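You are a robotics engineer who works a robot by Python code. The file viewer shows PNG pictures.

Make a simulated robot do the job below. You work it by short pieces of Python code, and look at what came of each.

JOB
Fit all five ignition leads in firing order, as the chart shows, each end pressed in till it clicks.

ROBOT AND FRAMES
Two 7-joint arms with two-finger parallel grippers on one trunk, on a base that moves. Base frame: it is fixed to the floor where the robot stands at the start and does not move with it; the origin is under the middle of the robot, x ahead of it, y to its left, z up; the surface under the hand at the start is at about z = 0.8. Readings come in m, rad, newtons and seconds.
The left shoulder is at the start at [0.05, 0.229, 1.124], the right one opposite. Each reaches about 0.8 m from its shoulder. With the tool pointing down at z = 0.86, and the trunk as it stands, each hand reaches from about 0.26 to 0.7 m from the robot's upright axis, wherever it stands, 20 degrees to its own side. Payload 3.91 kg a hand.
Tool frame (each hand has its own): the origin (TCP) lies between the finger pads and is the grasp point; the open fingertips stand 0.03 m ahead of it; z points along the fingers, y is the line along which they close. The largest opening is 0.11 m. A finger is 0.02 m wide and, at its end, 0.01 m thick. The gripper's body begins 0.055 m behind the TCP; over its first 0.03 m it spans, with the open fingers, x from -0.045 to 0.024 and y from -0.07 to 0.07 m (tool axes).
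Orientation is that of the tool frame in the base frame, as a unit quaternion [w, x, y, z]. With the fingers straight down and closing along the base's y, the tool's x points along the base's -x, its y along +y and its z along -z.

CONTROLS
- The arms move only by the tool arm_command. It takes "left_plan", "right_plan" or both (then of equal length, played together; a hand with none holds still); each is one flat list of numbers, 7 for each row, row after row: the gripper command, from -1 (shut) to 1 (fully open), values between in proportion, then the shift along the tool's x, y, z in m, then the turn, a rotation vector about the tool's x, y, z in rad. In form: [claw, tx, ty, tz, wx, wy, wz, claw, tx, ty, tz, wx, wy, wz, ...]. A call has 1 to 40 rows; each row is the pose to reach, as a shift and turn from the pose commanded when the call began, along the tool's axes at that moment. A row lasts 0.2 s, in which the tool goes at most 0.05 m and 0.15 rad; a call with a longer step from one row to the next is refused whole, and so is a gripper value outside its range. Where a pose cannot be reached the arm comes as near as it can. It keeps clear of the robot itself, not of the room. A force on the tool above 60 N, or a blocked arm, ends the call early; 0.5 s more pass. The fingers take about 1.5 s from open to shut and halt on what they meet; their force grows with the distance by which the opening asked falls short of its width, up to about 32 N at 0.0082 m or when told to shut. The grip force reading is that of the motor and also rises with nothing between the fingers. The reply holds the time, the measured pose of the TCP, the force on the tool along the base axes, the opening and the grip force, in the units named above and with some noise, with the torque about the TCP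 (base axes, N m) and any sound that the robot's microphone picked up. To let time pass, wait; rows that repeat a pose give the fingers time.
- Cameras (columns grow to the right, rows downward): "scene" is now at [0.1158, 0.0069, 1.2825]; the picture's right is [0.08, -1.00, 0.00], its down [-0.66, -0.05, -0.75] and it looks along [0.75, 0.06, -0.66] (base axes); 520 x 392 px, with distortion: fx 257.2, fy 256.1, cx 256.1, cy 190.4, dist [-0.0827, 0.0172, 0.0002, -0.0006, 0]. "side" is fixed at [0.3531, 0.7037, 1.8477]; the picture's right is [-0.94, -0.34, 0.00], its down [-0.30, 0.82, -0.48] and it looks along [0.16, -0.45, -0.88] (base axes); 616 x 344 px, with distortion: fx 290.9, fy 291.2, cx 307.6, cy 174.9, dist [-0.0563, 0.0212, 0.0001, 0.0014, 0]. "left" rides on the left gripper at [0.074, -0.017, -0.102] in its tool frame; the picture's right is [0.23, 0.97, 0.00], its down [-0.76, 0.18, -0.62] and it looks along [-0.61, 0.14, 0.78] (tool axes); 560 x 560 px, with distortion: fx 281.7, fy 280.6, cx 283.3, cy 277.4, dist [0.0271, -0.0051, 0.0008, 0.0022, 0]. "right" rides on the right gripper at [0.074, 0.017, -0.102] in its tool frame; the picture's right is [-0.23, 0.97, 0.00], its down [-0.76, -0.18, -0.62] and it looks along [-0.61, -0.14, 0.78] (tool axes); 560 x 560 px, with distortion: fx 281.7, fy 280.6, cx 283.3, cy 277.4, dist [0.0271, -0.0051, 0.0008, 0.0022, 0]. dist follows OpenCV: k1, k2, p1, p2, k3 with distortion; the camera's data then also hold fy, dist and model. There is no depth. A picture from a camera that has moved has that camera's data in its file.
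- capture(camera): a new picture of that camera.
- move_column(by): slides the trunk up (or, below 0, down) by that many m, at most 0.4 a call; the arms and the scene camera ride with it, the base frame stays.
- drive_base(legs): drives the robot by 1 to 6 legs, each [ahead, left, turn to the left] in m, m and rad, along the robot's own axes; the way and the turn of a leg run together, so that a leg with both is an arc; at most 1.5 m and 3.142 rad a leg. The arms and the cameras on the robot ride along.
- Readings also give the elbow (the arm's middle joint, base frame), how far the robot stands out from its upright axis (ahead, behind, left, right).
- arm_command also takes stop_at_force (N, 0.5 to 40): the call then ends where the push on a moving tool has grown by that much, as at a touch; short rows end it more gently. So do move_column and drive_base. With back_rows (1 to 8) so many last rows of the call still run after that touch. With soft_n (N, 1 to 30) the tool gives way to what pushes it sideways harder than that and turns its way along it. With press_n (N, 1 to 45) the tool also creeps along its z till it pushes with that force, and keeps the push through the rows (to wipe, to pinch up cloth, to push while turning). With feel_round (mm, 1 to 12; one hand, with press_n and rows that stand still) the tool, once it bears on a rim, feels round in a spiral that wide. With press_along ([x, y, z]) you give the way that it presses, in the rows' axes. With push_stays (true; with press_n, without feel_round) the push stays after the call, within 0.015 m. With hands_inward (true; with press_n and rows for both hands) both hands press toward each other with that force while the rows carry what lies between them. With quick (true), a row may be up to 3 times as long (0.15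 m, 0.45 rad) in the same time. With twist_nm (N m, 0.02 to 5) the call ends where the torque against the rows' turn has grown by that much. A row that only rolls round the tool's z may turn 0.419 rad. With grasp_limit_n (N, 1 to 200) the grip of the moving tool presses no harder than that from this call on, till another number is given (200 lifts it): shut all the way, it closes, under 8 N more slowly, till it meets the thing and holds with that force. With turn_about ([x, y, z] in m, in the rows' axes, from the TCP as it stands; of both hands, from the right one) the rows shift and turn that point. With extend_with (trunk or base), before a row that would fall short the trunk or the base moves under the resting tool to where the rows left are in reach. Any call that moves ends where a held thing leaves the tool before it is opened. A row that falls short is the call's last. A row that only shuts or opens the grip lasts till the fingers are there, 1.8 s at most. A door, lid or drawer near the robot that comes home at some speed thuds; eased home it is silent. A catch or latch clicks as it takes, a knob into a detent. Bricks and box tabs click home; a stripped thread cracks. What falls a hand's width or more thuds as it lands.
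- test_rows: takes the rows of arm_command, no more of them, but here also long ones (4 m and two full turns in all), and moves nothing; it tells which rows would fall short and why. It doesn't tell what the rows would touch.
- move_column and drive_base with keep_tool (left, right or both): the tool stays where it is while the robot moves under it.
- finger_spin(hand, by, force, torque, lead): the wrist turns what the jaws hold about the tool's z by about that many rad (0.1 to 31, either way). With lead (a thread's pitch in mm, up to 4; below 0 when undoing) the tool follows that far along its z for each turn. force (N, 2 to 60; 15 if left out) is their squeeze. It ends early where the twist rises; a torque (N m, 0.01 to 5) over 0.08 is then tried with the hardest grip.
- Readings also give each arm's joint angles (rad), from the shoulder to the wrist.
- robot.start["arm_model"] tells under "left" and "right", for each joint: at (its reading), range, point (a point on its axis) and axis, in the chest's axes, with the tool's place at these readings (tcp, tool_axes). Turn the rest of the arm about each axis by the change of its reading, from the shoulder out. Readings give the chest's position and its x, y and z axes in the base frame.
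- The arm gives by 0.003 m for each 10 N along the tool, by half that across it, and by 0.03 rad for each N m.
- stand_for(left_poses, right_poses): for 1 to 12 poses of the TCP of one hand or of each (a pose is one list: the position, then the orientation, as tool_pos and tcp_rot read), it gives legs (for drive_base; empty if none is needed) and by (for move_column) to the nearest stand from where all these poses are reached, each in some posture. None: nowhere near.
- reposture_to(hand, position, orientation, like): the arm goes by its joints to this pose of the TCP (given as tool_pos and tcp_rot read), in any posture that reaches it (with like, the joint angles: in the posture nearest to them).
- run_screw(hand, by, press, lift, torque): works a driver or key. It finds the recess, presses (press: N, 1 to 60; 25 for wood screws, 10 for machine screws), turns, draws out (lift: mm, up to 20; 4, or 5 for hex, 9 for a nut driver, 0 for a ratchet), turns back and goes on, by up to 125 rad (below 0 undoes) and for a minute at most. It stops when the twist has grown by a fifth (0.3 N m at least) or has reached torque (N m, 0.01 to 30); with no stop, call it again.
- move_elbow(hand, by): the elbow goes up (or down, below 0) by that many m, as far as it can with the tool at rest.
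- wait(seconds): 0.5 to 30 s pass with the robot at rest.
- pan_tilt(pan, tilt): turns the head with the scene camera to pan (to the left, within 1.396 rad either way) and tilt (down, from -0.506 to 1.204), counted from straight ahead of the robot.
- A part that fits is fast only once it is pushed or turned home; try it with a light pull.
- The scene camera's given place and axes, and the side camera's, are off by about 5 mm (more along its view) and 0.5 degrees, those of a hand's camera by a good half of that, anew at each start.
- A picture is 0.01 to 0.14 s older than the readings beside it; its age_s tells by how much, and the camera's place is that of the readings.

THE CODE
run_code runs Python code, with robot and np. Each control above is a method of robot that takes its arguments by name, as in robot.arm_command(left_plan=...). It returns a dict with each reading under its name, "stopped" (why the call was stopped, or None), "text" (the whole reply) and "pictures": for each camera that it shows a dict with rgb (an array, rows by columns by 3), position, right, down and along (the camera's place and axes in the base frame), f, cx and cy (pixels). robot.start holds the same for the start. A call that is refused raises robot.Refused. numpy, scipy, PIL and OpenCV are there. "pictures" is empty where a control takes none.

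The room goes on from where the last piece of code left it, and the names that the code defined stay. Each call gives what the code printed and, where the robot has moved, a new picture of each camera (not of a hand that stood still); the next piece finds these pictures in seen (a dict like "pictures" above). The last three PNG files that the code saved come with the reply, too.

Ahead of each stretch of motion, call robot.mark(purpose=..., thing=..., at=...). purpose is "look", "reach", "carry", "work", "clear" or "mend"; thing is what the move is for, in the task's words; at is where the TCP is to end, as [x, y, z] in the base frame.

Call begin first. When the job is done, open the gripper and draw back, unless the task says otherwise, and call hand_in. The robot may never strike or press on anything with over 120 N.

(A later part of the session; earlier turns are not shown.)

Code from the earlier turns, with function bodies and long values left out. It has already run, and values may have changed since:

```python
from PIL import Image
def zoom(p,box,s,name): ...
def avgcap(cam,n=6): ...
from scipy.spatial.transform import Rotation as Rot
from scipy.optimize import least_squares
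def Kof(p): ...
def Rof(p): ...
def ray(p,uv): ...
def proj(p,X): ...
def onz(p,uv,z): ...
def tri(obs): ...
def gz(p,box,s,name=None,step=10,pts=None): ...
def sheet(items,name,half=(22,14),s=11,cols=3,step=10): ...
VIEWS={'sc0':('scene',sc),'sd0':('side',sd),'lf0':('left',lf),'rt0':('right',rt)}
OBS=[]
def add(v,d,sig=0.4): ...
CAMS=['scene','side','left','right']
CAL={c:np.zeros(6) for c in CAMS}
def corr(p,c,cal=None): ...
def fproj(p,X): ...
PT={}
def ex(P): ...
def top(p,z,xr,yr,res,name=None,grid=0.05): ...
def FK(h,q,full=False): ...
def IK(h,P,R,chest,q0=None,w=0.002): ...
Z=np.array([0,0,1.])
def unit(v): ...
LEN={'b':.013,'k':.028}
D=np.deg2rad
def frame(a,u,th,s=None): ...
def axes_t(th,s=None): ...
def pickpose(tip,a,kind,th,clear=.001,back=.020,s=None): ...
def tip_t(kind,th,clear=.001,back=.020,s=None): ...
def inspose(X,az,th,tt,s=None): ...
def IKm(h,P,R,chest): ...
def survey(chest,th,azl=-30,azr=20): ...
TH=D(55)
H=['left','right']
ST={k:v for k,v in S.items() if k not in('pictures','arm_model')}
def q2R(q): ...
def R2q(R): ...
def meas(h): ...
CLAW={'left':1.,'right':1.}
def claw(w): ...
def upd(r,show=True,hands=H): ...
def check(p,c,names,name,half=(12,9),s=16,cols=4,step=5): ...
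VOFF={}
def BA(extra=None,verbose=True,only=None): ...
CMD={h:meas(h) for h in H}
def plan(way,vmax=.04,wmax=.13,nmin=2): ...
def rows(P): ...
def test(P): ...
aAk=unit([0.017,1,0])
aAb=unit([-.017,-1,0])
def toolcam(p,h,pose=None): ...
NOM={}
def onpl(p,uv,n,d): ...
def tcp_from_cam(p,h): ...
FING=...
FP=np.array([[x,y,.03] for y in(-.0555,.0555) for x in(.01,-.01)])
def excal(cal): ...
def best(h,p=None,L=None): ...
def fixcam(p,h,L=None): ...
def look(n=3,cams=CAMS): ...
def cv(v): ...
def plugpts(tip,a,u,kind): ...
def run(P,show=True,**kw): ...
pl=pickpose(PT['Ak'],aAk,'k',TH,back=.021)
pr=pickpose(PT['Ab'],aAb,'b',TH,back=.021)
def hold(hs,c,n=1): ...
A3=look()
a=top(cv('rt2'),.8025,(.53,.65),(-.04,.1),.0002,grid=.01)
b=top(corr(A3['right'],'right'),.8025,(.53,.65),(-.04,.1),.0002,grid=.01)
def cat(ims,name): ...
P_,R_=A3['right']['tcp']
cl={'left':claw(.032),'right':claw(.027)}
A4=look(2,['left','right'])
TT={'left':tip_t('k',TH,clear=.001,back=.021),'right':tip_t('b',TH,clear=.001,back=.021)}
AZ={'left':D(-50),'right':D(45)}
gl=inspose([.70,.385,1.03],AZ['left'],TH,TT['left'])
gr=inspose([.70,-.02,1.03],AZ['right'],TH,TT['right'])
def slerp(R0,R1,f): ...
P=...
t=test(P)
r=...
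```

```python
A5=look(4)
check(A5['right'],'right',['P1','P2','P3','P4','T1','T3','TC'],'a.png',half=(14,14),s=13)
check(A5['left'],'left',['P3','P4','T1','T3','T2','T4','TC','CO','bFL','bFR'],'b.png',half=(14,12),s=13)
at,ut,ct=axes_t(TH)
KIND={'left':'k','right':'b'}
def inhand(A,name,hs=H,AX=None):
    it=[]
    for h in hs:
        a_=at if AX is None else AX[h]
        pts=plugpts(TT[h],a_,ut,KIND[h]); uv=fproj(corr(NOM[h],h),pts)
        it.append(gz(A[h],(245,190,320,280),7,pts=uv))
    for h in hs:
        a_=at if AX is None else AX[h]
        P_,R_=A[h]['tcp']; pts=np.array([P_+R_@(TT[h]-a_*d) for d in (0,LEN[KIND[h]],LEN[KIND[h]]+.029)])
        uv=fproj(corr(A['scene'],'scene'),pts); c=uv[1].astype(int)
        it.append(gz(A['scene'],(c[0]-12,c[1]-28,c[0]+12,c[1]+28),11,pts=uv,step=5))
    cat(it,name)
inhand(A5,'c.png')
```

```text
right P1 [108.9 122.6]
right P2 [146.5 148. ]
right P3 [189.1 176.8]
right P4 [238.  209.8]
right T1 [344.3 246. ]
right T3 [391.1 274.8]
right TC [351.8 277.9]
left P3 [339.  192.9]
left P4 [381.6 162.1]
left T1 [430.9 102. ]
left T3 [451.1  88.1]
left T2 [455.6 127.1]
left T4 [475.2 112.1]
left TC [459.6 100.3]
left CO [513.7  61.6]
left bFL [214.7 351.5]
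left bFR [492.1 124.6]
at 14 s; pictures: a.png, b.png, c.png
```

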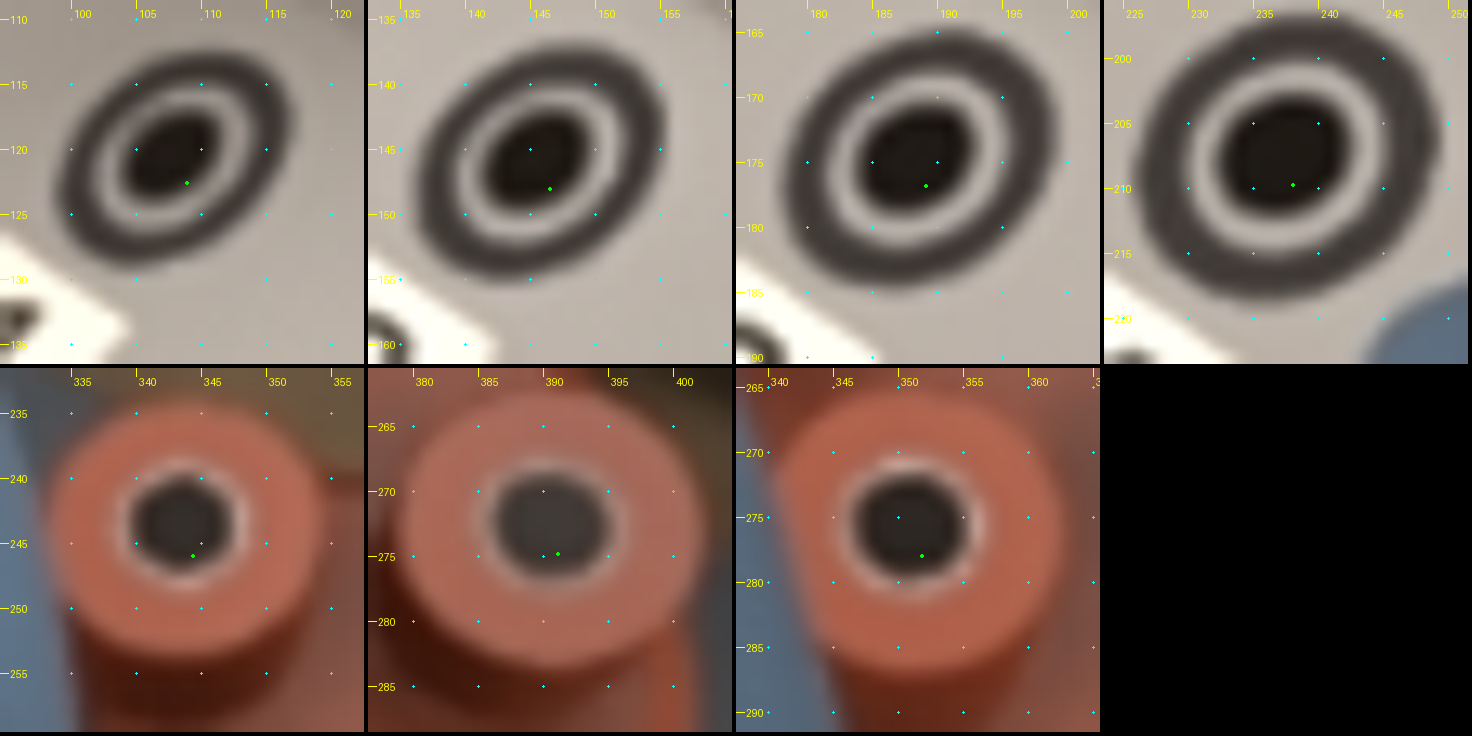

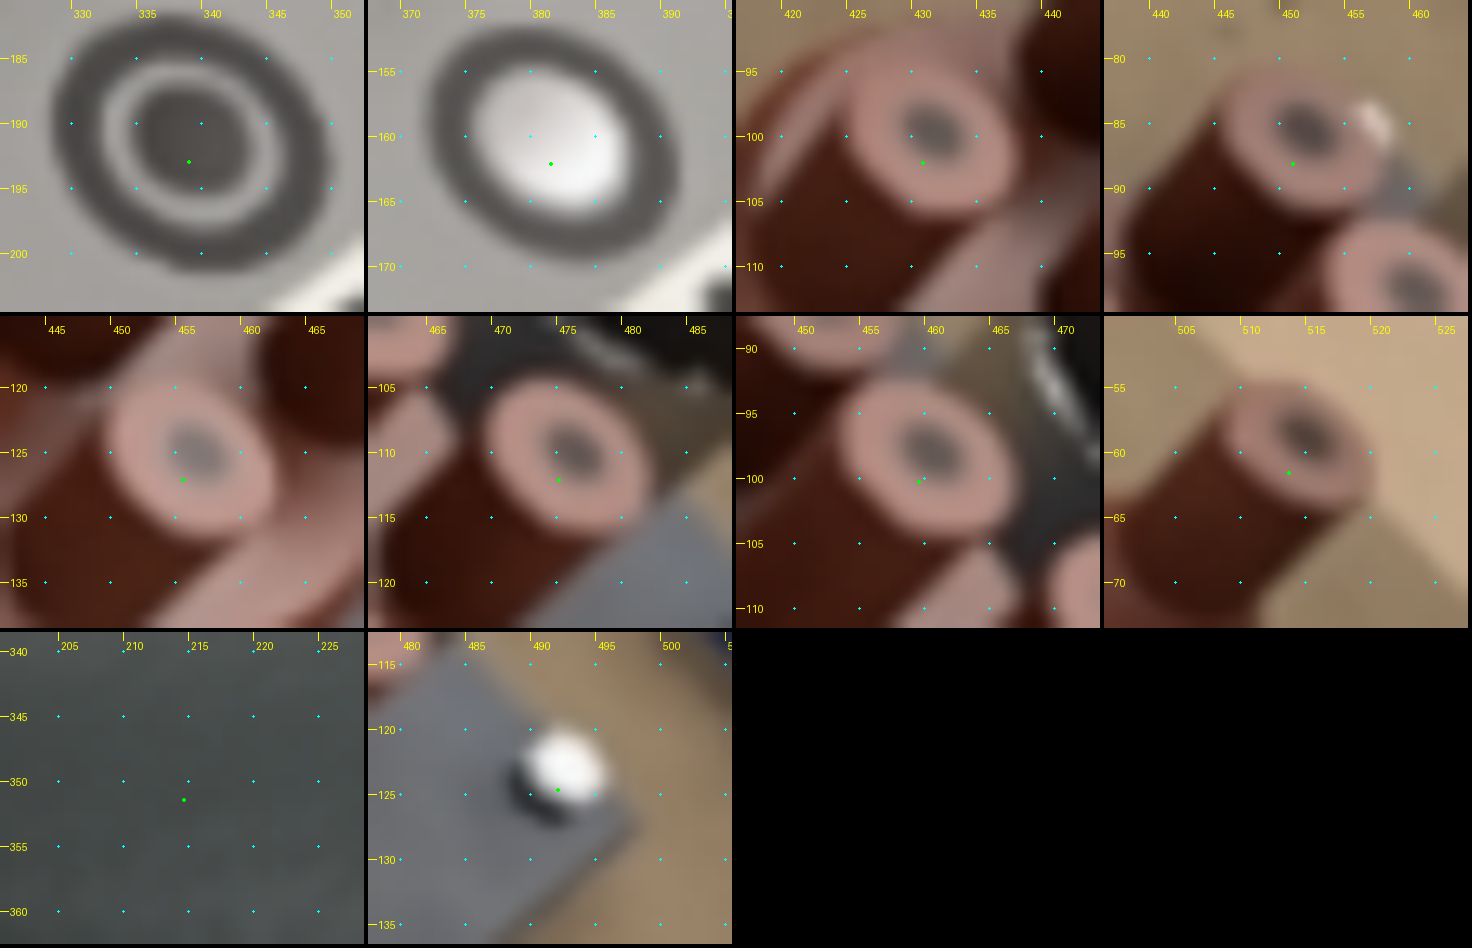

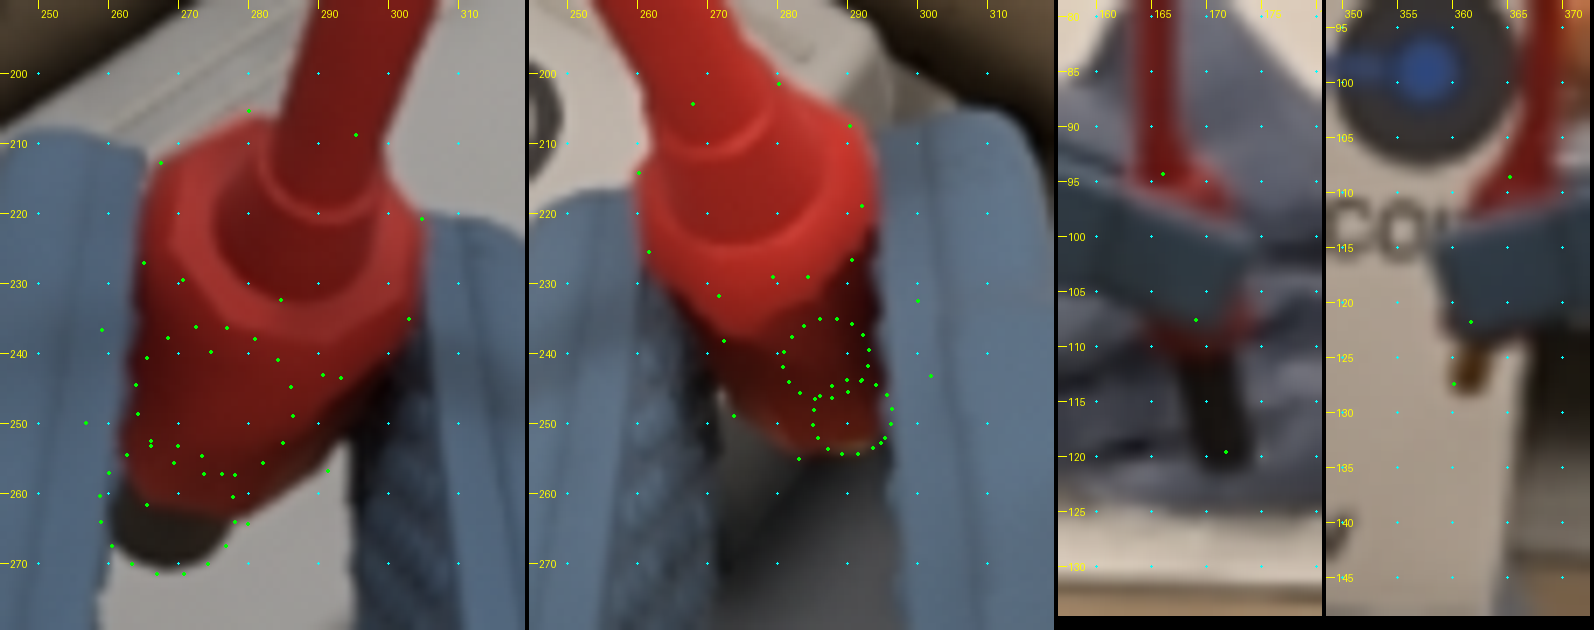

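```python
VIEWS.update(rt5=('right',A5['right']),lf5=('left',A5['left']),rt3=('right',A3['right']),lf3=('left',A3['left']))
add('rt5',dict(P1=(107.6,120.5),P2=(145.5,145.8),P3=(188.4,174.5),P4=(237.4,207.2),T1=(343.5,243.5),T3=(390.6,272.6),TC=(351,275.6)),.25)
add('lf5',dict(P3=(339.3,191.2),P4=(381.9,160.3),T1=(431.8,99.8),T3=(452.2,85.7),T2=(456.8,124.9),T4=(476.3,109.8),TC=(460.7,97.9),CO=(515,58.9),bFR=(492.8,122.8)),.25)
add('lf3',dict(Ak=(269.7,254.4)),.7)
def BA(extra=None,verbose=True,only=None):
    names=sorted({o[1] for o in OBS}); vs=list(VIEWS)
    X0=[PT[n] if n in PT else tri([(corr(VIEWS[v][1],VIEWS[v][0]),uv) for v,k,uv,s in OBS if k==n])[0] for n in names]
    x0=np.concatenate([CAL[c] for c in CAMS]+X0+[VOFF.get(v,np.zeros(6)) for v in vs]); n0=24+3*len(names)
    grp={v:[i for i,o in enumerate(OBS) if o[0]==v] for v in vs}
    idx=np.array([names.index(o[1]) for o in OBS]); UV=np.array([o[2] for o in OBS]); SGm=np.array([o[3] for o in OBS])[:,None]
    def res(x):
        X=x[24:n0].reshape(-1,3); r=np.zeros((len(OBS),2)); e=[]
        for j,v in enumerate(vs):
            c,p=VIEWS[v]; i=CAMS.index(c); o=x[n0+6*j:n0+6*j+6]
            if grp[v]: r[grp[v]]=fproj(corr(p,c,{c:x[6*i:6*i+6]+o}),X[idx[grp[v]]])
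            e+=list(o/np.array([.0005]*3+[.0013]*3))
        for i,c in enumerate(CAMS):
            m=1 if c in('scene','side') else .55
            e+=list(x[6*i:6*i+6]/(m*np.array([.004,.004,.007,.008,.008,.008])))
        if extra: e+=list(extra(dict(zip(names,X))))
        e+=list(excal({c:x[6*i:6*i+6] for i,c in enumerate(CAMS)}))
        return np.r_[((r-UV)/SGm).ravel(),e]
    so=least_squares(res,x0,x_scale=1e-3,loss='soft_l1',f_scale=2,max_nfev=15)
    x=so.x
    for i,c in enumerate(CAMS): CAL[c]=x[6*i:6*i+6]
    for i,n in enumerate(names): PT[n]=x[24+3*i:27+3*i]
    for j,v in enumerate(vs): VOFF[v]=x[n0+6*j:n0+6*j+6]
    sg=np.sqrt(np.diag(np.linalg.inv(so.jac.T@so.jac+1e-3*np.eye(len(x)))))
    if verbose:
        for i,c in enumerate(CAMS): print(c,CAL[c],sg[6*i:6*i+6])
        for i,n in enumerate(names):
            if only is None or n in only: print(n,PT[n],sg[24+3*i:27+3*i])
        r=so.fun[:2*len(OBS)].reshape(-1,2)
        print('rms',np.sqrt((r**2).mean()),[(o[0],o[1],np.round(q*o[3],1)) for o,q in zip(OBS,r) if np.abs(q).max()>2.5])
def excal(cal):
    return np.concatenate([((fproj(corr(NOM[h],h,cal),FP)-np.array(FING[h]))/2.0).ravel() for h in H])
BA(ex); print(VOFF); print(excal(CAL)*2)
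```

```text
scene [-0.0004 -0.0021  0.0027 -0.005  -0.0005 -0.0025] [0.0015 0.0022 0.0011 0.0033 0.0021 0.0014]
side [0.0014 0.001  0.0002 0.0001 0.002  0.0034] [0.0033 0.0032 0.0024 0.0028 0.0031 0.0024]
left [ 0.0015  0.0008  0.0026 -0.0023  0.0001 -0.0017] [0.0006 0.0006 0.001  0.0018 0.0019 0.0019]
right [ 0.0009  0.0018  0.0046 -0.0047  0.0014  0.0026] [0.0005 0.0006 0.0008 0.0018 0.0013 0.0014]
Ab [ 0.5976 -0.0125  0.8073] [0.0006 0.0007 0.0008]
Ak [0.611  0.6648 0.8088] [0.0006 0.0014 0.0008]
Bb [ 0.5478 -0.4405  0.8074] [0.0015 0.0018 0.0012]
Bk [0.5613 0.237  0.8089] [0.0008 0.0008 0.0011]
CO [ 0.7301 -0.2074  0.9212] [0.0009 0.0009 0.0009]
Cb [0.522  0.6683 0.8072] [0.0008 0.0012 0.0008]
Ck [ 0.5159 -0.0084  0.8089] [0.0007 0.0007 0.0007]
Db [ 0.4757 -0.1482  0.8071] [0.0008 0.0009 0.0011]
Dk [0.4884 0.5287 0.8088] [0.0009 0.0011 0.0011]
P1 [0.7419 0.3775 0.8956] [0.0007 0.0006 0.0007]
P2 [0.7401 0.2896 0.8955] [0.0006 0.0005 0.0007]
P3 [0.7383 0.2016 0.8955] [0.0005 0.0004 0.0007]
P4 [0.7365 0.1137 0.8955] [0.0005 0.0004 0.0007]
T1 [ 0.7606 -0.0209  0.9095] [0.0006 0.0005 0.0007]
T2 [ 0.7068 -0.02    0.9095] [0.0006 0.0005 0.0007]
T3 [ 0.7596 -0.0748  0.9094] [0.0006 0.0005 0.0007]
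T4 [ 0.7058 -0.0739  0.9095] [0.0006 0.0005 0.0007]
TC [ 0.7332 -0.0474  0.9216] [0.0006 0.0005 0.0007]
Un [ 0.478  -0.3108  0.8087] [0.0019 0.0023 0.0039]
bFL [0.6886 0.4495 0.8117] [0.0009 0.0008 0.0009]
bFR [ 0.6749 -0.2526  0.8117] [0.0009 0.0009 0.0009]
rms 0.335765212077573 []
{'sc0': array([ 0.    ,  0.    , -0.    , -0.0002,  0.    ,  0.0003]), 'sd0': array([0.    , 0.    , 0.    , 0.    , 0.0001, 0.0001]), 'lf0': array([-0.    , -0.0001, -0.    ,  0.0002, -0.0001, -0.0005]), 'rt0': array([ 0.0001, -0.0001, -0.0002,  0.0002,  0.0004,  0.0002]), 'sc1': array([-0.    , -0.0001,  0.0001,  0.0001, -0.0001, -0.0004]), 'rt1': array([ 0.0001,  0.    ,  0.0002, -0.0002, -0.0001, -0.    ]), 'lf1': array([ 0.    ,  0.    , -0.    , -0.0001,  0.0001, -0.    ]), 'rt2': array([ 0.0003,  0.0001,  0.    , -0.0001,  0.0004,  0.0001]), 'lf2': array([-0.0001,  0.    ,  0.    , -0.    , -0.0001,  0.    ]), 'rt5': array([ 0.0001,  0.0003,  0.    , -0.0005, -0.    ,  0.    ]), 'lf5': array([-0.0001,  0.0001,  0.0001, -0.0003, -0.0002,  0.0003]), 'rt3': array([ 0., -0.,  0., -0.,  0., -0.]), 'lf3': array([ 0.0001,  0.0002,  0.    , -0.0002,  0.0001, -0.    ])}
[ 0.0889 -0.8152  0.5364 -0.2111  0.9807 -0.573  -0.1875  0.0136 -1.1234 -0.7881 -0.3768  0.2887 -1.3683 -0.9569 -1.2365 -0.4875]
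at 14 s; pictures: none, as the robot has not moved
```

```python
for h,n in(('left','Ak'),('right','Ab')):
    P_,R_=A4[h]['tcp']; t_=R_.T@(PT[n]-P_); print(h,t_,TT[h]); t_[1]=0; TT[h]=t_
cat([gz(Ai[h],(245,190,315,280),5,pts=fproj(corr(NOM[h],h),plugpts(TT[h],at,ut,KIND[h]))) for h in H for Ai in(A4,A5)],'a.png')
gl=inspose(PT['P1']+.02*Z,AZ['left'],TH,TT['left']); gr=inspose(PT['T1']+.02*Z,AZ['right'],TH,TT['right'])
P=plan({'left':[gl],'right':[gr]},vmax=.025)
t=test(P)
if 'every row' in t['text']: r=run(P)
```

```text
left [-0.0352 -0.0029  0.0508] [-0.0353  0.      0.0507]
right [-0.0213  0.0011  0.0433] [-0.0219  0.      0.0438]
7 rows: every row is in reach
t 15.9 stopped: None | left joints allow a turn about the tool's z of: [2.269, -3.84] / right joints allow a turn about the tool's z of: [4.538, -2.443]
  left p [0.7281 0.3947 0.9733] F [ 1.   0.2 -0.3] T [0.04 0.02 0.02] w 0.0184 g 32.1 q [ 1.19  0.82 -1.06  1.25 -1.32  0.89 -0.7 ]
  right p [ 0.7451 -0.0371  0.9693] F [-0.1 -0.2 -0.1] T [-0.03 -0.01  0.  ] w 0.0145 g 31.8 q [ 1.5   0.77 -1.6   1.29 -1.19  0.57 -0.49]
   left off [-0.0001  0.0009 -0.0004] [-0.0015 -0.0014  0.0018]
   right off [ 0.0006  0.0003 -0.0024] [0.0024 0.0016 0.0011]
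at 16 s; pictures: scene, right, left, side, a.png
```

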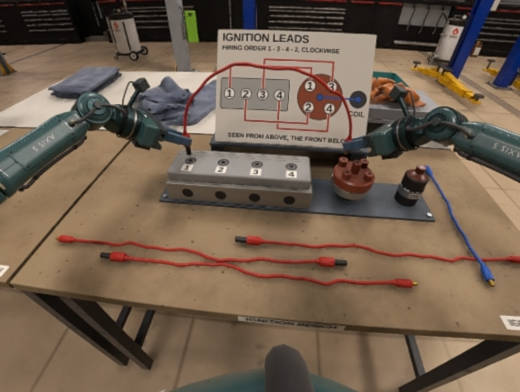

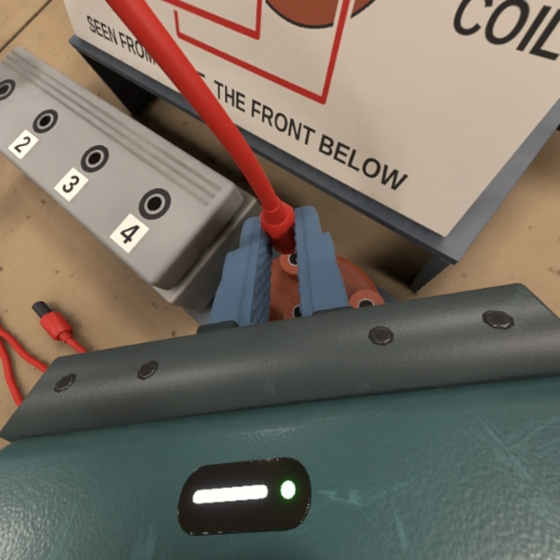

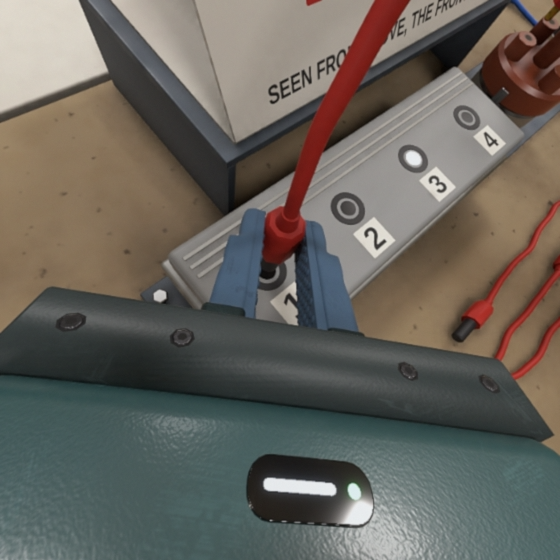

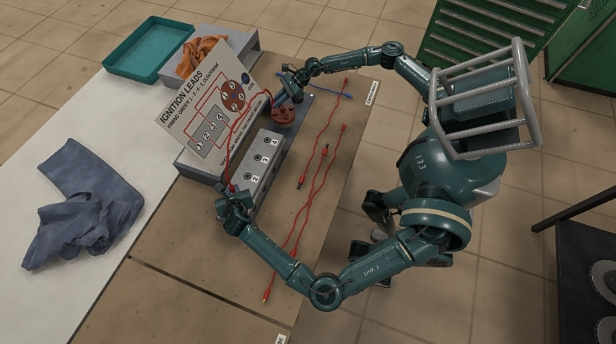

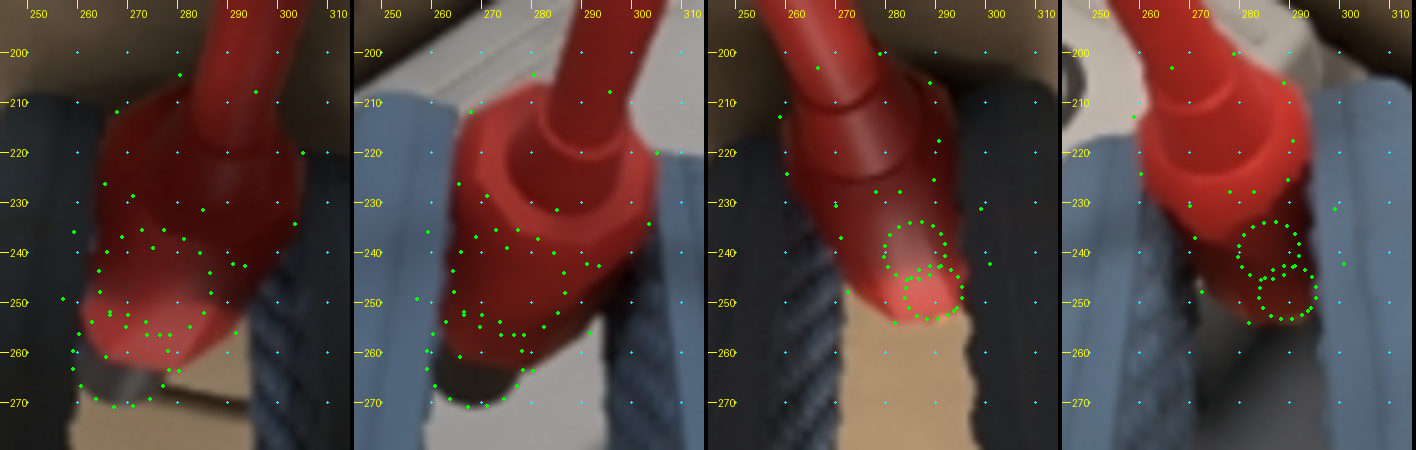

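```python
AXT={h:at.copy() for h in H}
def land(h,A,n):
    P_,R_=A[h]['tcp']; t=P_+R_@TT[h]; a=R_@AXT[h]; return t+a*(PT[n][2]-t[2])/a[2],t,a
def align(A,tg,name):
    ims=[]
    for h,n in tg.items():
        L,t,a=land(h,A,n); print(h,n,'land-socket',L-PT[n],'height',t[2]-PT[n][2],'axis',a)
        q=corr(A[h],h); rr=[.0065,.0105,.0155] if n[0]=='P' else [.0042,.0112]
        pts=np.array([L+r_*np.array([np.cos(x),np.sin(x),0]) for r_ in rr for x in np.arange(20)*np.pi/10]+[L])
        uv=fproj(q,pts); c=uv[-1].astype(int)
        print('   px of land',uv[-1],'px per mm x',fproj(q,L+[.001,0,0])-uv[-1],'y',fproj(q,L+[0,.001,0])-uv[-1])
        ims.append(gz(A[h],(c[0]-24,c[1]-24,c[0]+24,c[1]+26),11,pts=uv,step=5))
    for h,n in tg.items():
        L,t,a=land(h,A,n); uv=fproj(corr(A['scene'],'scene'),np.array([L,t,t-a*LEN[KIND[h]]])); c=uv[1].astype(int)
        ims.append(gz(A['scene'],(c[0]-9,c[1]-22,c[0]+9,c[1]+17),14,pts=uv,step=5))
    cat(ims,name)
A6=look(4); align(A6,{'left':'P1','right':'T1'},'a.png')
check(A6['right'],'right',['P2','P3','P4'],'b.png',half=(19,19),s=10)
check(A6['left'],'left',['P2','P3','P4'],'c.png',half=(19,19),s=10)
```

```text
left P1 land-socket [0.0003 0.0006 0.    ] height 0.019554380867118915 axis [ 0.0014 -0.0016 -1.    ]
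   px of land [264.9847 270.077 ] px per mm x [-0.9    -1.0237] y [-1.0335  0.8247]
right T1 land-socket [0.0005 0.0005 0.    ] height 0.01764490495310178 axis [-0.0016  0.0024 -1.    ]
   px of land [294.0665 257.6054] px per mm x [ 0.8931 -1.1926] y [-1.1996 -0.7839]
right P2 [ 43.5 120.3]
right P3 [ 93.  157.8]
right P4 [152.9 203.2]
left P2 [347.4 207.6]
left P3 [412.7 157.7]
left P4 [466.5 116.6]
at 16 s; pictures: a.png, b.png, c.png
```

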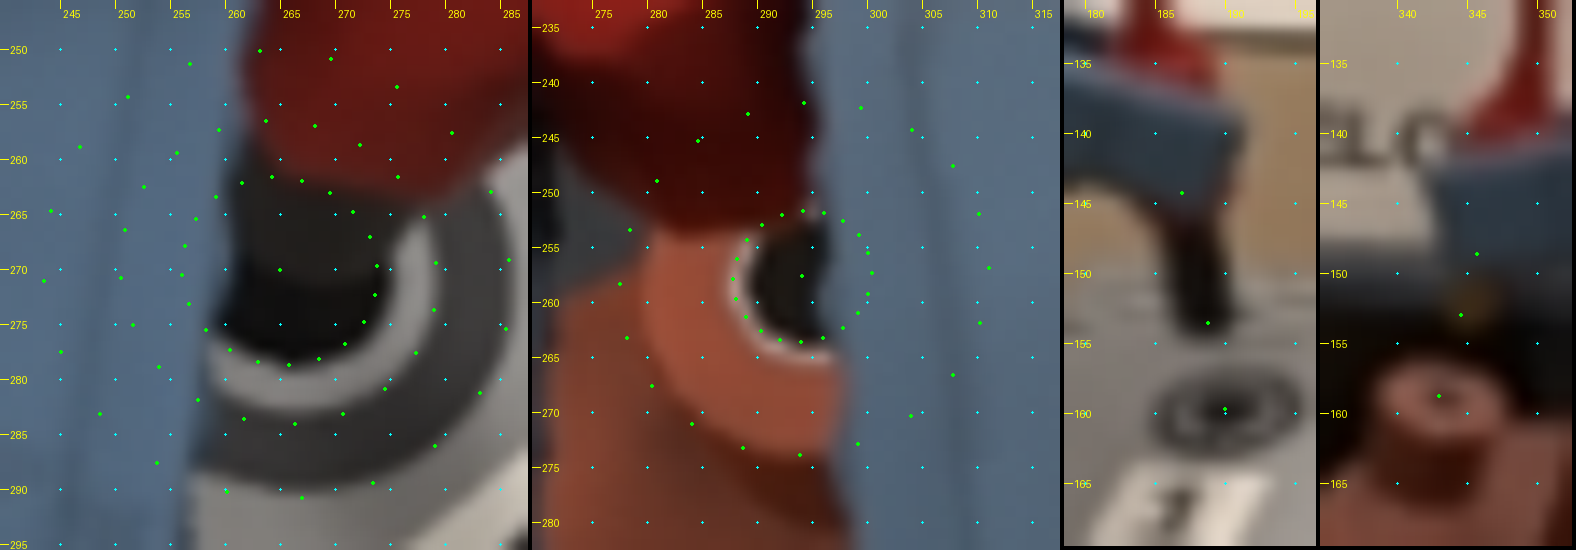

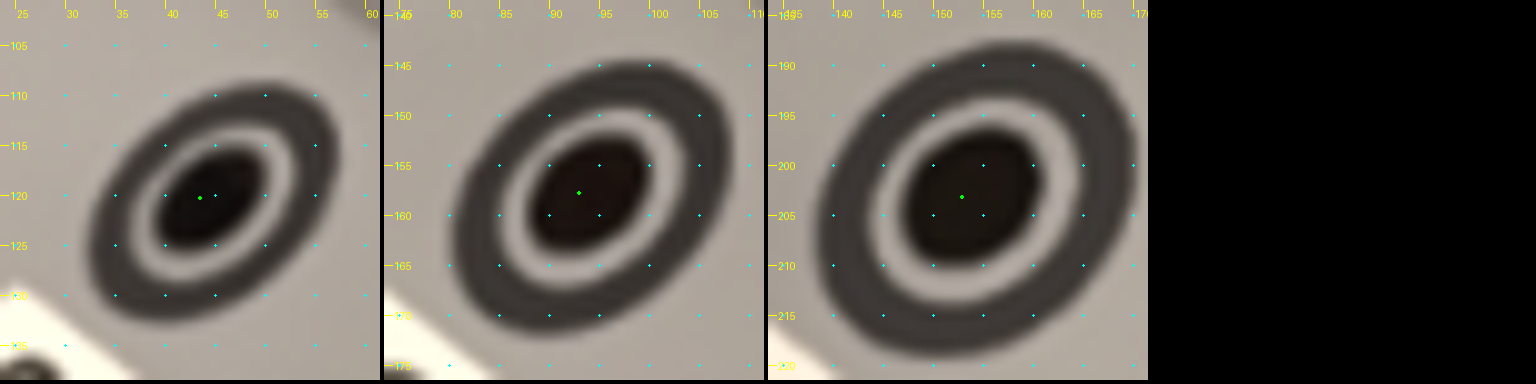

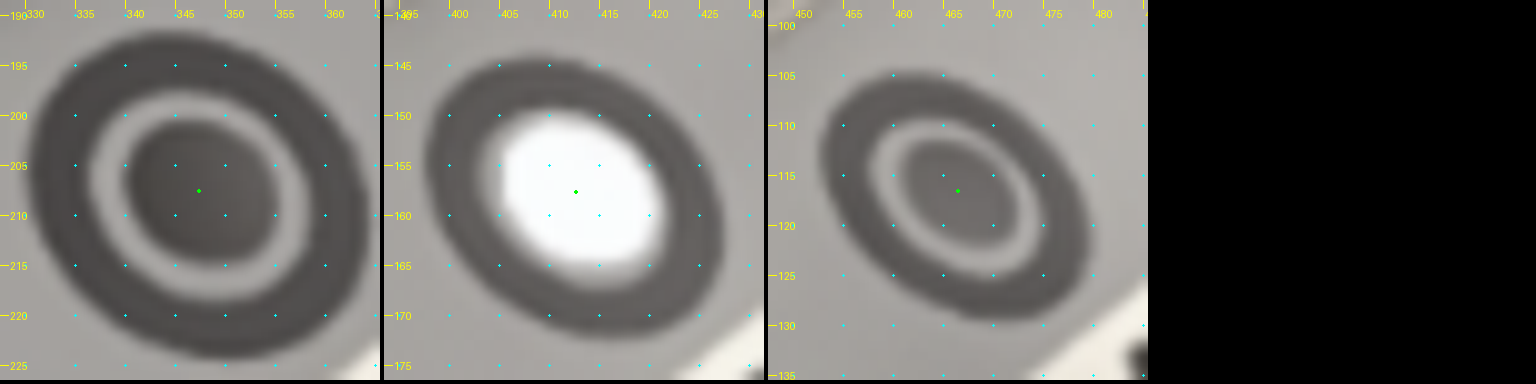

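```python
def tipnow(h):
    P_,R_=best(h); return P_+R_@TT[h]
def lin(h,ds,steps):
    """relative straight legs in base axes"""
    p,R=CMD[h]; L=[]
    for d,s in zip(ds,steps):
        d=np.array(d,float); n=max(1,int(np.ceil(np.linalg.norm(d)/s)))
        L+=[(p+d*(i+1)/n,R,CLAW[h]) for i in range(n)]; p=p+d
    return {h:L}
def fl(v): return [float(x) for x in v]
h='left'
P=lin(h,[(-.0004,-.0006,-.016),(0,0,-.0315)],[.005,.004])
robot.mark(purpose='work',thing='lead end into spark plug well 1',at=fl(P[h][-1][0]))
r=run(P,stop_at_force=12); print(tipnow(h)-PT['P1'])
```

```text
t 19.3 stopped: stopped in row 12 (left hand): the force on the tool changed by as much as was asked; the commanded pose now lies on the row's line, as far along as the tool got | left joints allow a turn about the tool's z of: [2.269, -4.538] / stopped in row 12 (left hand): the force on the tool changed by as much as was asked; the commanded pose now lies on the row's line, as far along as the tool got
  left p [0.7269 0.3933 0.9356] F [-2.3  0.6  2.6] T [0.   0.13 0.  ] w 0.0184 g 31.8 q [ 1.12  0.81 -1.05  1.23 -1.31  0.84 -0.77]
   left off [-0.0002 -0.0005  0.009 ] [-0.0037  0.0008  0.0019]
[-0.0006 -0.0009 -0.0187]
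at 19 s; pictures: scene, left, side
```

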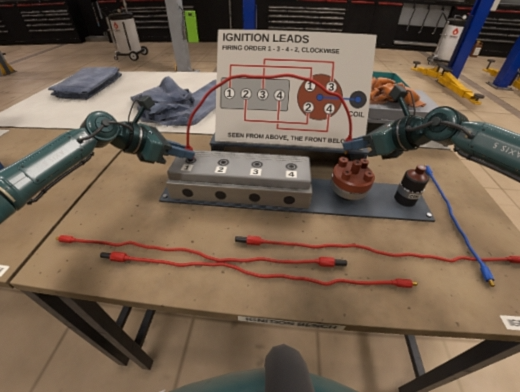

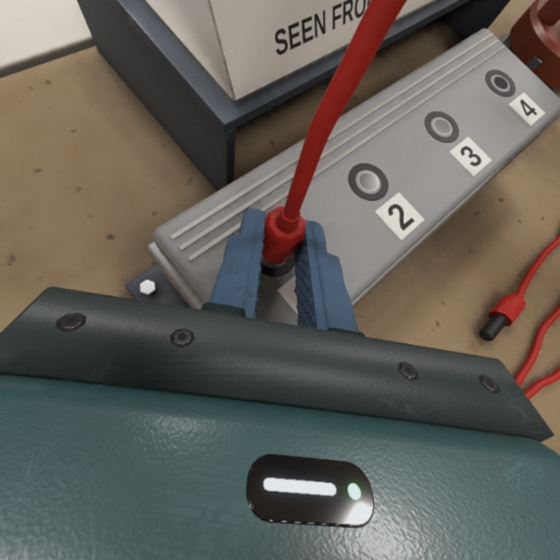

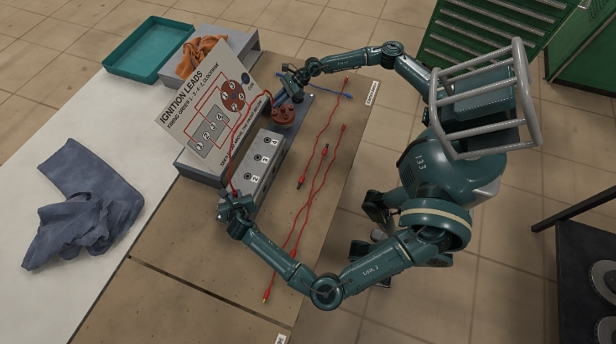

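```python
P=lin(h,[(.0004,.0003,-.014)],[.002])
r=run(P,stop_at_force=30); print(tipnow(h)-PT['P1']); print([k for k in r.keys()])
```

```text
t 21.5 stopped: None | left joints allow a turn about the tool's z of: [2.094, -4.712] / heard: snap
  left p [0.7273 0.3946 0.9259] F [-3.4 -0.4  9.1] T [-0.18  0.02 -0.04] w 0.0184 g 32.4 q [ 1.09  0.8  -1.04  1.21 -1.3   0.82 -0.8 ]
   left off [-0.0005  0.001   0.0051] [-0.0076 -0.0066 -0.002 ]
[-0.0003 -0.0001 -0.0273]
['stopped', 'text', 't', 'left_tool_pos', 'left_tcp_rot', 'left_ft_force', 'left_torque', 'left_width', 'left_finger_force', 'left_joint angles', 'left_elbow', 'right_tool_pos', 'right_tcp_rot', 'right_ft_force', 'right_torque', 'right_width', 'right_finger_force', 'right_joint angles', 'right_elbow', "left joints allow a turn about the tool's z of", 'trunk travel left (down, up)', 'robot x, y, heading', 'stands out', 'chest position', 'chest axes', 'head pan, tilt', 'heard', 'pictures']
at 22 s; pictures: scene, left, side
```

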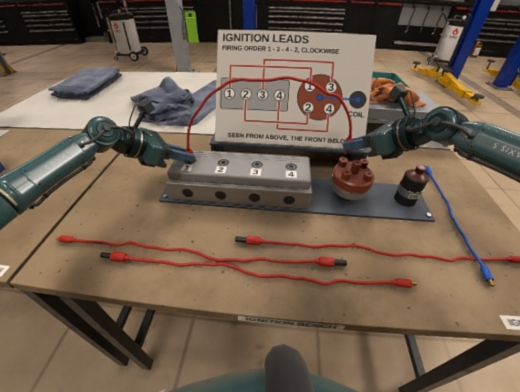

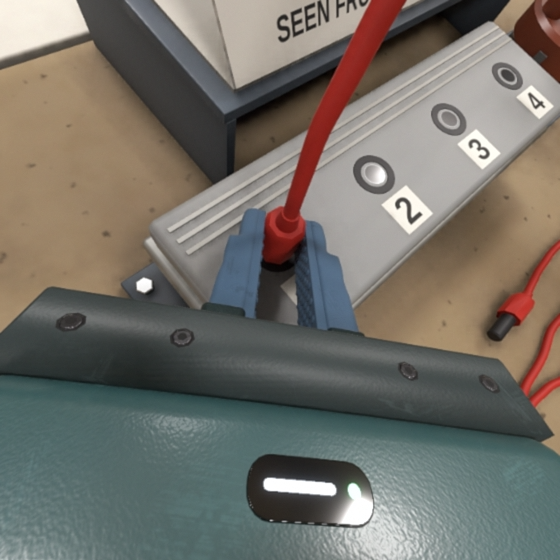

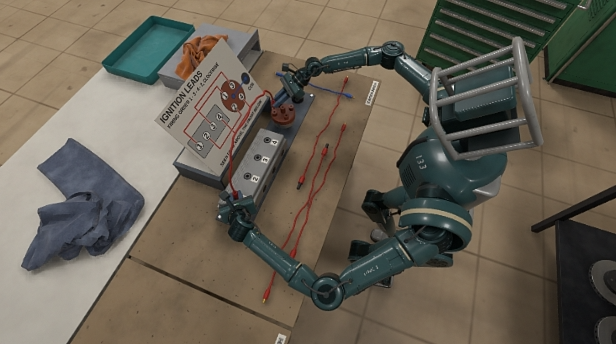

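```python
r=run(lin('left',[(0,0,.004)],[.002]),stop_at_force=14); print(tipnow('left')-PT['P1'])
h='right'
P=lin(h,[(-.0001,-.0006,-.014),(0,0,-.0205)],[.005,.003])
robot.mark(purpose='work',thing='lead end into distributor cap post 1',at=fl(P[h][-1][0]))
r=run(P,stop_at_force=22); print(tipnow(h)-PT['T1'], ST['left_ft_force'])
```

```text
t 24.6 stopped: None | left joints allow a turn about the tool's z of: [2.094, -4.712]
  left p [0.7275 0.3944 0.9258] F [-2.8 -0.9  4. ] T [-0.08 -0.01 -0.04] w 0.0184 g 31.7 q [ 1.09  0.8  -1.04  1.22 -1.3   0.83 -0.79]
   left off [-0.     -0.0002 -0.0039] [0.0036 0.0039 0.0017]
[-0.0005 -0.     -0.0273]
t 27.1 stopped: None | right joints allow a turn about the tool's z of: [4.712, -2.443]
  right p [ 0.745  -0.0377  0.944 ] F [-0.9  0.3 11.2] T [ 0.09 -0.08  0.01] w 0.0145 g 31.9 q [ 1.43  0.76 -1.58  1.27 -1.18  0.52 -0.55]
   right off [-0.0001  0.      0.0073] [ 0.0122 -0.0119 -0.0006]
[ 0.0005  0.0001 -0.008 ] [0.2, -1.8, 2.8]
at 27 s; pictures: scene, right, side
```

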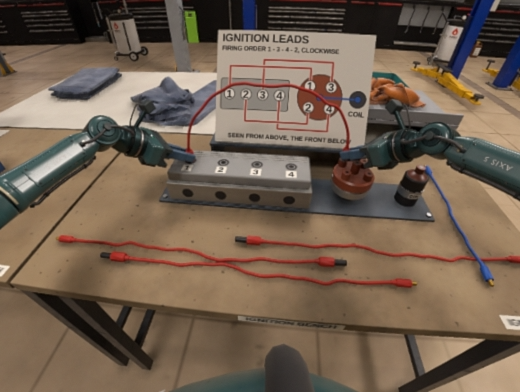

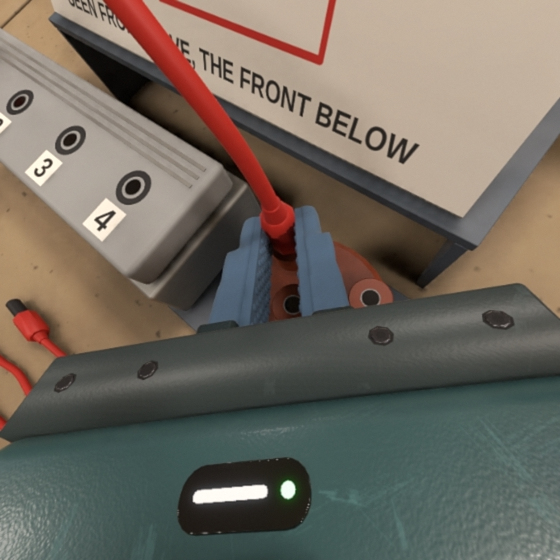

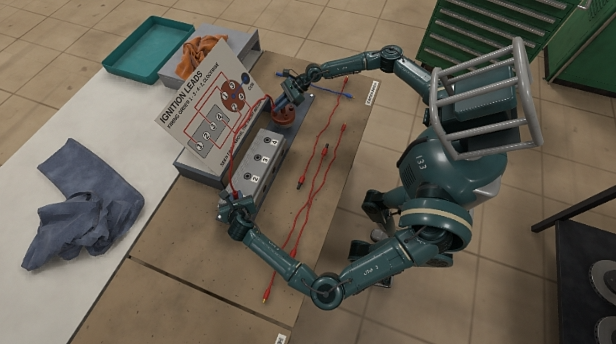

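```python
r=run(lin('right',[(0,0,-.009)],[.003]),stop_at_force=18); print(tipnow('right')-PT['T1'], ST['left_ft_force'])
```

```text
t 28.0 stopped: None | right joints allow a turn about the tool's z of: [4.712, -2.443] / heard: snap
  right p [ 0.744  -0.0361  0.9369] F [-1.2 -0.2 14.1] T [ 0.09 -0.12  0.01] w 0.0145 g 31.9 q [ 1.41  0.76 -1.58  1.27 -1.18  0.51 -0.57]
   right off [-0.0002  0.0006  0.003 ] [ 0.0026 -0.0058  0.0005]
[ 0.0005  0.0009 -0.0139] [1.0, -2.4, 2.9]
at 28 s; pictures: scene, right, side
```

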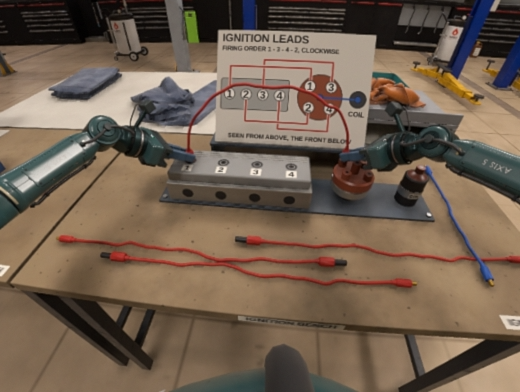

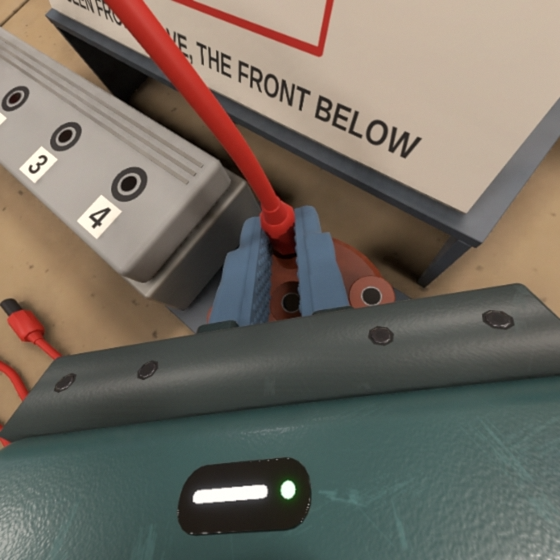

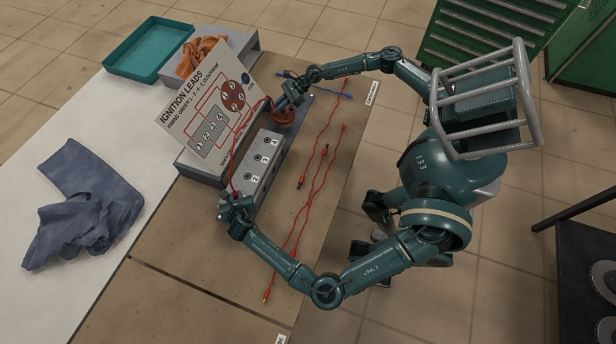

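```python
def run(P,show=True,sync=None,**kw):
    r=upd(robot.arm_command(**rows(P),**kw),show,list(P))
    for h,L in P.items():
        p,R=best(h,r['pictures'].get(h)); CLAW[h]=L[-1][2]
        e=p-L[-1][0]; er=Rot.from_matrix(R@L[-1][1].T).as_rotvec()
        if show: print('  ',h,'off',e,er)
        F=np.array(ST[h+'_ft_force'])
        if r['stopped'] or 'press_n' in kw or 'soft_n' in kw: CMD[h]=(p-.0007*F[2]*Z*(abs(F[2])>2),R)
        else:
            k=sync if sync is not None else (0 if np.linalg.norm(F)>2.5 else (1 if np.linalg.norm(e)>.003 else .6))
            CMD[h]=(L[-1][0]+k*e,Rot.from_rotvec(k*er).as_matrix()@L[-1][1])
    return r
def pull(hs,f=4,c=.0007):
    P={}
    for h in hs:
        d=(ST[h+'_ft_force'][2]+f)*c; p,R=CMD[h]
        P[h]=[(p+Z*d*s,R,CLAW[h]) for s in(.45,.8,1)]
    return run(P,sync=0)
robot.mark(purpose='work',thing='light pull on both ends of lead 1',at=fl(best('right')[0]))
r=pull(H); print(tipnow('left')-PT['P1'],tipnow('right')-PT['T1'])
```

```text
t 28.8 stopped: None | left joints allow a turn about the tool's z of: [2.094, -4.712] / right joints allow a turn about the tool's z of: [4.538, -2.443]
  left p [0.7286 0.3933 0.9264] F [ 1.7 -1.7 -5.1] T [-0.09 -0.07  0.  ] w 0.0184 g 32.1 q [ 1.1   0.8  -1.05  1.22 -1.31  0.83 -0.78]
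  right p [ 0.7441 -0.036   0.9377] F [-0.4  0.8  0.4] T [ 0.07 -0.07 -0.04] w 0.0145 g 32.1 q [ 1.43  0.76 -1.59  1.27 -1.19  0.53 -0.55]
   left off [ 0.0006 -0.0004 -0.0081] [0.012 0.011 0.001]
   right off [ 0.      0.0014 -0.0087] [-0.0068  0.0105  0.0006]
[-0.0003  0.0002 -0.0269] [ 0.0001  0.0012 -0.0133]
at 29 s; pictures: scene, side
```

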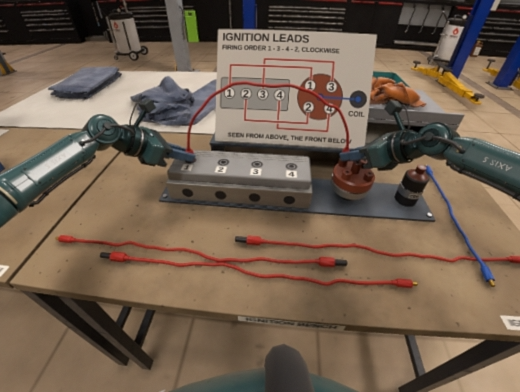

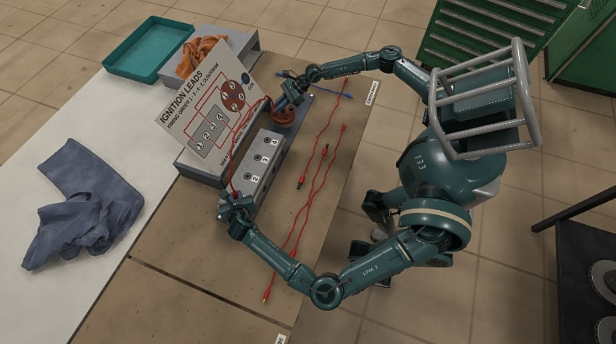

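```python
P={**lin('left',[(0,0,-.0035)],[.002]),**lin('right',[(0,0,.004)],[.002])}
r=run(P,sync=0); print(tipnow('left')-PT['P1'],tipnow('right')-PT['T1'])
a=top(cv('lf1'),.805,(.44,.56),(.42,.56),.00025,grid=.01); b=top(cv('rt0'),.805,(.44,.56),(-.18,-.05),.00025,grid=.01); cat([a,b],'a.png')
```

```text
t 29.5 stopped: None | left joints allow a turn about the tool's z of: [2.094, -4.712] / right joints allow a turn about the tool's z of: [4.538, -2.443]
  left p [0.7286 0.3933 0.9264] F [-1.8 -1.8  1.7] T [-0.06  0.1  -0.02] w 0.0184 g 32.3 q [ 1.1   0.8  -1.05  1.22 -1.31  0.84 -0.78]
  right p [ 0.7444 -0.0358  0.9381] F [ 0.6  1.1 -6.1] T [-0.06  0.01 -0.03] w 0.0145 g 32.0 q [ 1.44  0.76 -1.59  1.27 -1.19  0.54 -0.54]
   left off [ 0.0005 -0.0008 -0.005 ] [ 0.0112  0.0125 -0.0008]
   right off [-0.0001  0.0016 -0.0131] [-0.0148  0.0189  0.0017]
[-0.0006 -0.0003 -0.0274] [-0.0004  0.0011 -0.014 ]
at 30 s; pictures: scene, side, a.png
```

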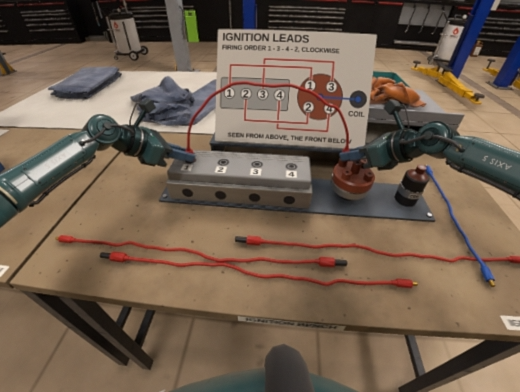

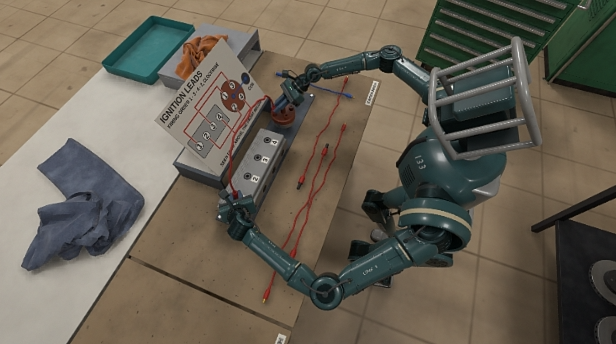

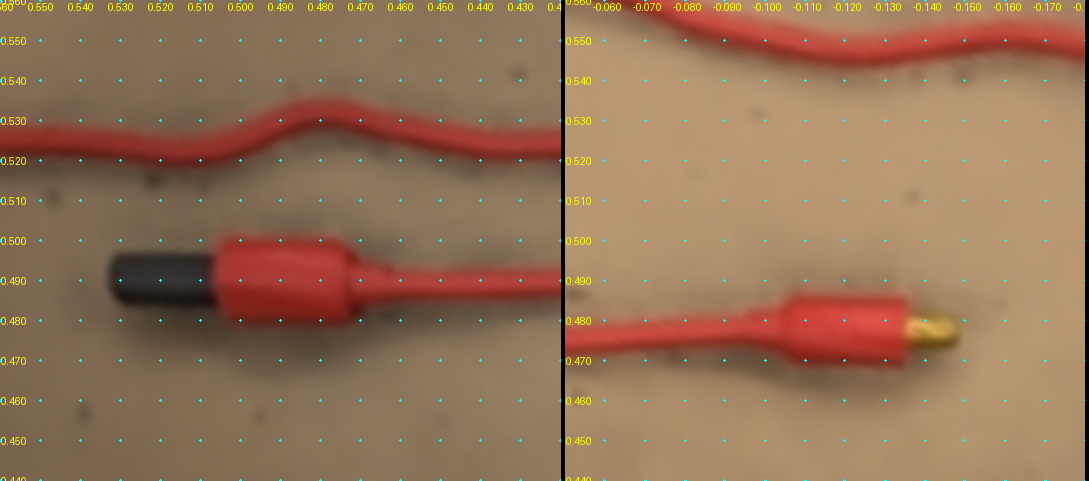

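```python
OPEN={'k':claw(.033),'b':claw(.029)}
def resync(hs=H):
    for h in hs:
        p,R=best(h); Fz=ST[h+'_ft_force'][2]; CMD[h]=(p-.0007*Fz*Z*(abs(Fz)>2),R)
def release(hs,back=.045):
    resync(hs); P={}
    for h in hs:
        p,R=CMD[h]; c=OPEN[KIND[h]]
        P[h]=[(p,R,c)]+[(p-R[:,2]*back*s,R,c) for s in(.2,.55,1)]
    return P
def chain(P,way,**kw):
    sv=dict(CMD),dict(CLAW)
    for h in P: CMD[h]=P[h][-1][:2]; CLAW[h]=P[h][-1][2]
    Q=plan(way,**kw); CMD.update(sv[0]); CLAW.update(sv[1])
    return {h:P[h]+Q[h] for h in P}
aDk=unit([.017,1,0]); aDb=unit([-.017,-1,0])
pl=pickpose(PT['Dk'],aDk,'k',TH,clear=.0012,back=.021); pr=pickpose(PT['Db'],aDb,'b',TH,clear=.0012,back=.021)
P=release(H)
way={'left':[([.60,.455,.945],slerp(CMD['left'][1],pl[1],.45)),(pl[0]+.03*Z,pl[1])],'right':[([.61,-.09,.96],slerp(CMD['right'][1],pr[1],.45)),(pr[0]+.03*Z,pr[1])]}
t=test(chain(P,way))
if 'every row' in t['text']:
    robot.mark(purpose='clear',thing='ignition lead for cylinder 1',at=fl(P['left'][-1][0]))
    r=run(P,sync=1)
    if not r['stopped']:
        robot.mark(purpose='reach',thing='both ends of the ignition lead for cylinder 3',at=fl(pl[0]))
        r=run(plan(way))
```

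```text
19 rows: every row is in reach
t 31.6 stopped: None | left joints allow a turn about the tool's z of: [2.269, -3.84] / right joints allow a turn about the tool's z of: [4.538, -2.443]
  left p [0.7043 0.4218 0.9525] F [ 0.6  0.1 -0.2] T [-0.05  0.   -0.02] w 0.0332 g 0.0 q [ 1.1   0.92 -1.02  1.32 -1.28  0.87 -0.76]
  right p [ 0.7189 -0.0627  0.9686] F [-0.2  0.3 -0.1] T [ 0.02 -0.01  0.  ] w 0.0284 g 0.0 q [ 1.49  0.89 -1.59  1.42 -1.21  0.57 -0.49]
   left off [ 0.0001  0.0008 -0.    ] [ 0.0013 -0.0023  0.0026]
   right off [-0.0005 -0.001   0.0003] [ 0.0015 -0.0088 -0.0014]
t 35.1 stopped: None | left joints allow a turn about the tool's z of: [2.618, -3.491] / right joints allow a turn about the tool's z of: [3.316, -2.793]
  left p [0.4873 0.4708 0.861 ] F [-0.1 -0.2 -0.5] T [ 0.   -0.01  0.01] w 0.0332 g 0.1 q [ 1.41  0.9  -1.73  1.96 -2.07  1.88 -0.52]
  right p [ 0.4758 -0.1051  0.8631] F [ 0.5 -0.5  0.9] T [ 0.   -0.03  0.  ] w 0.0284 g 0.0 q [ 1.76  0.62 -2.16  1.96 -1.75  1.67 -0.22]
   left off [ 0.0006  0.0004 -0.0006] [-0.0002  0.0013 -0.0065]
   right off [ 0.0006 -0.0007  0.0011] [-0.0013  0.0008  0.0033]
at 35 s; pictures: scene, right, left, side
```

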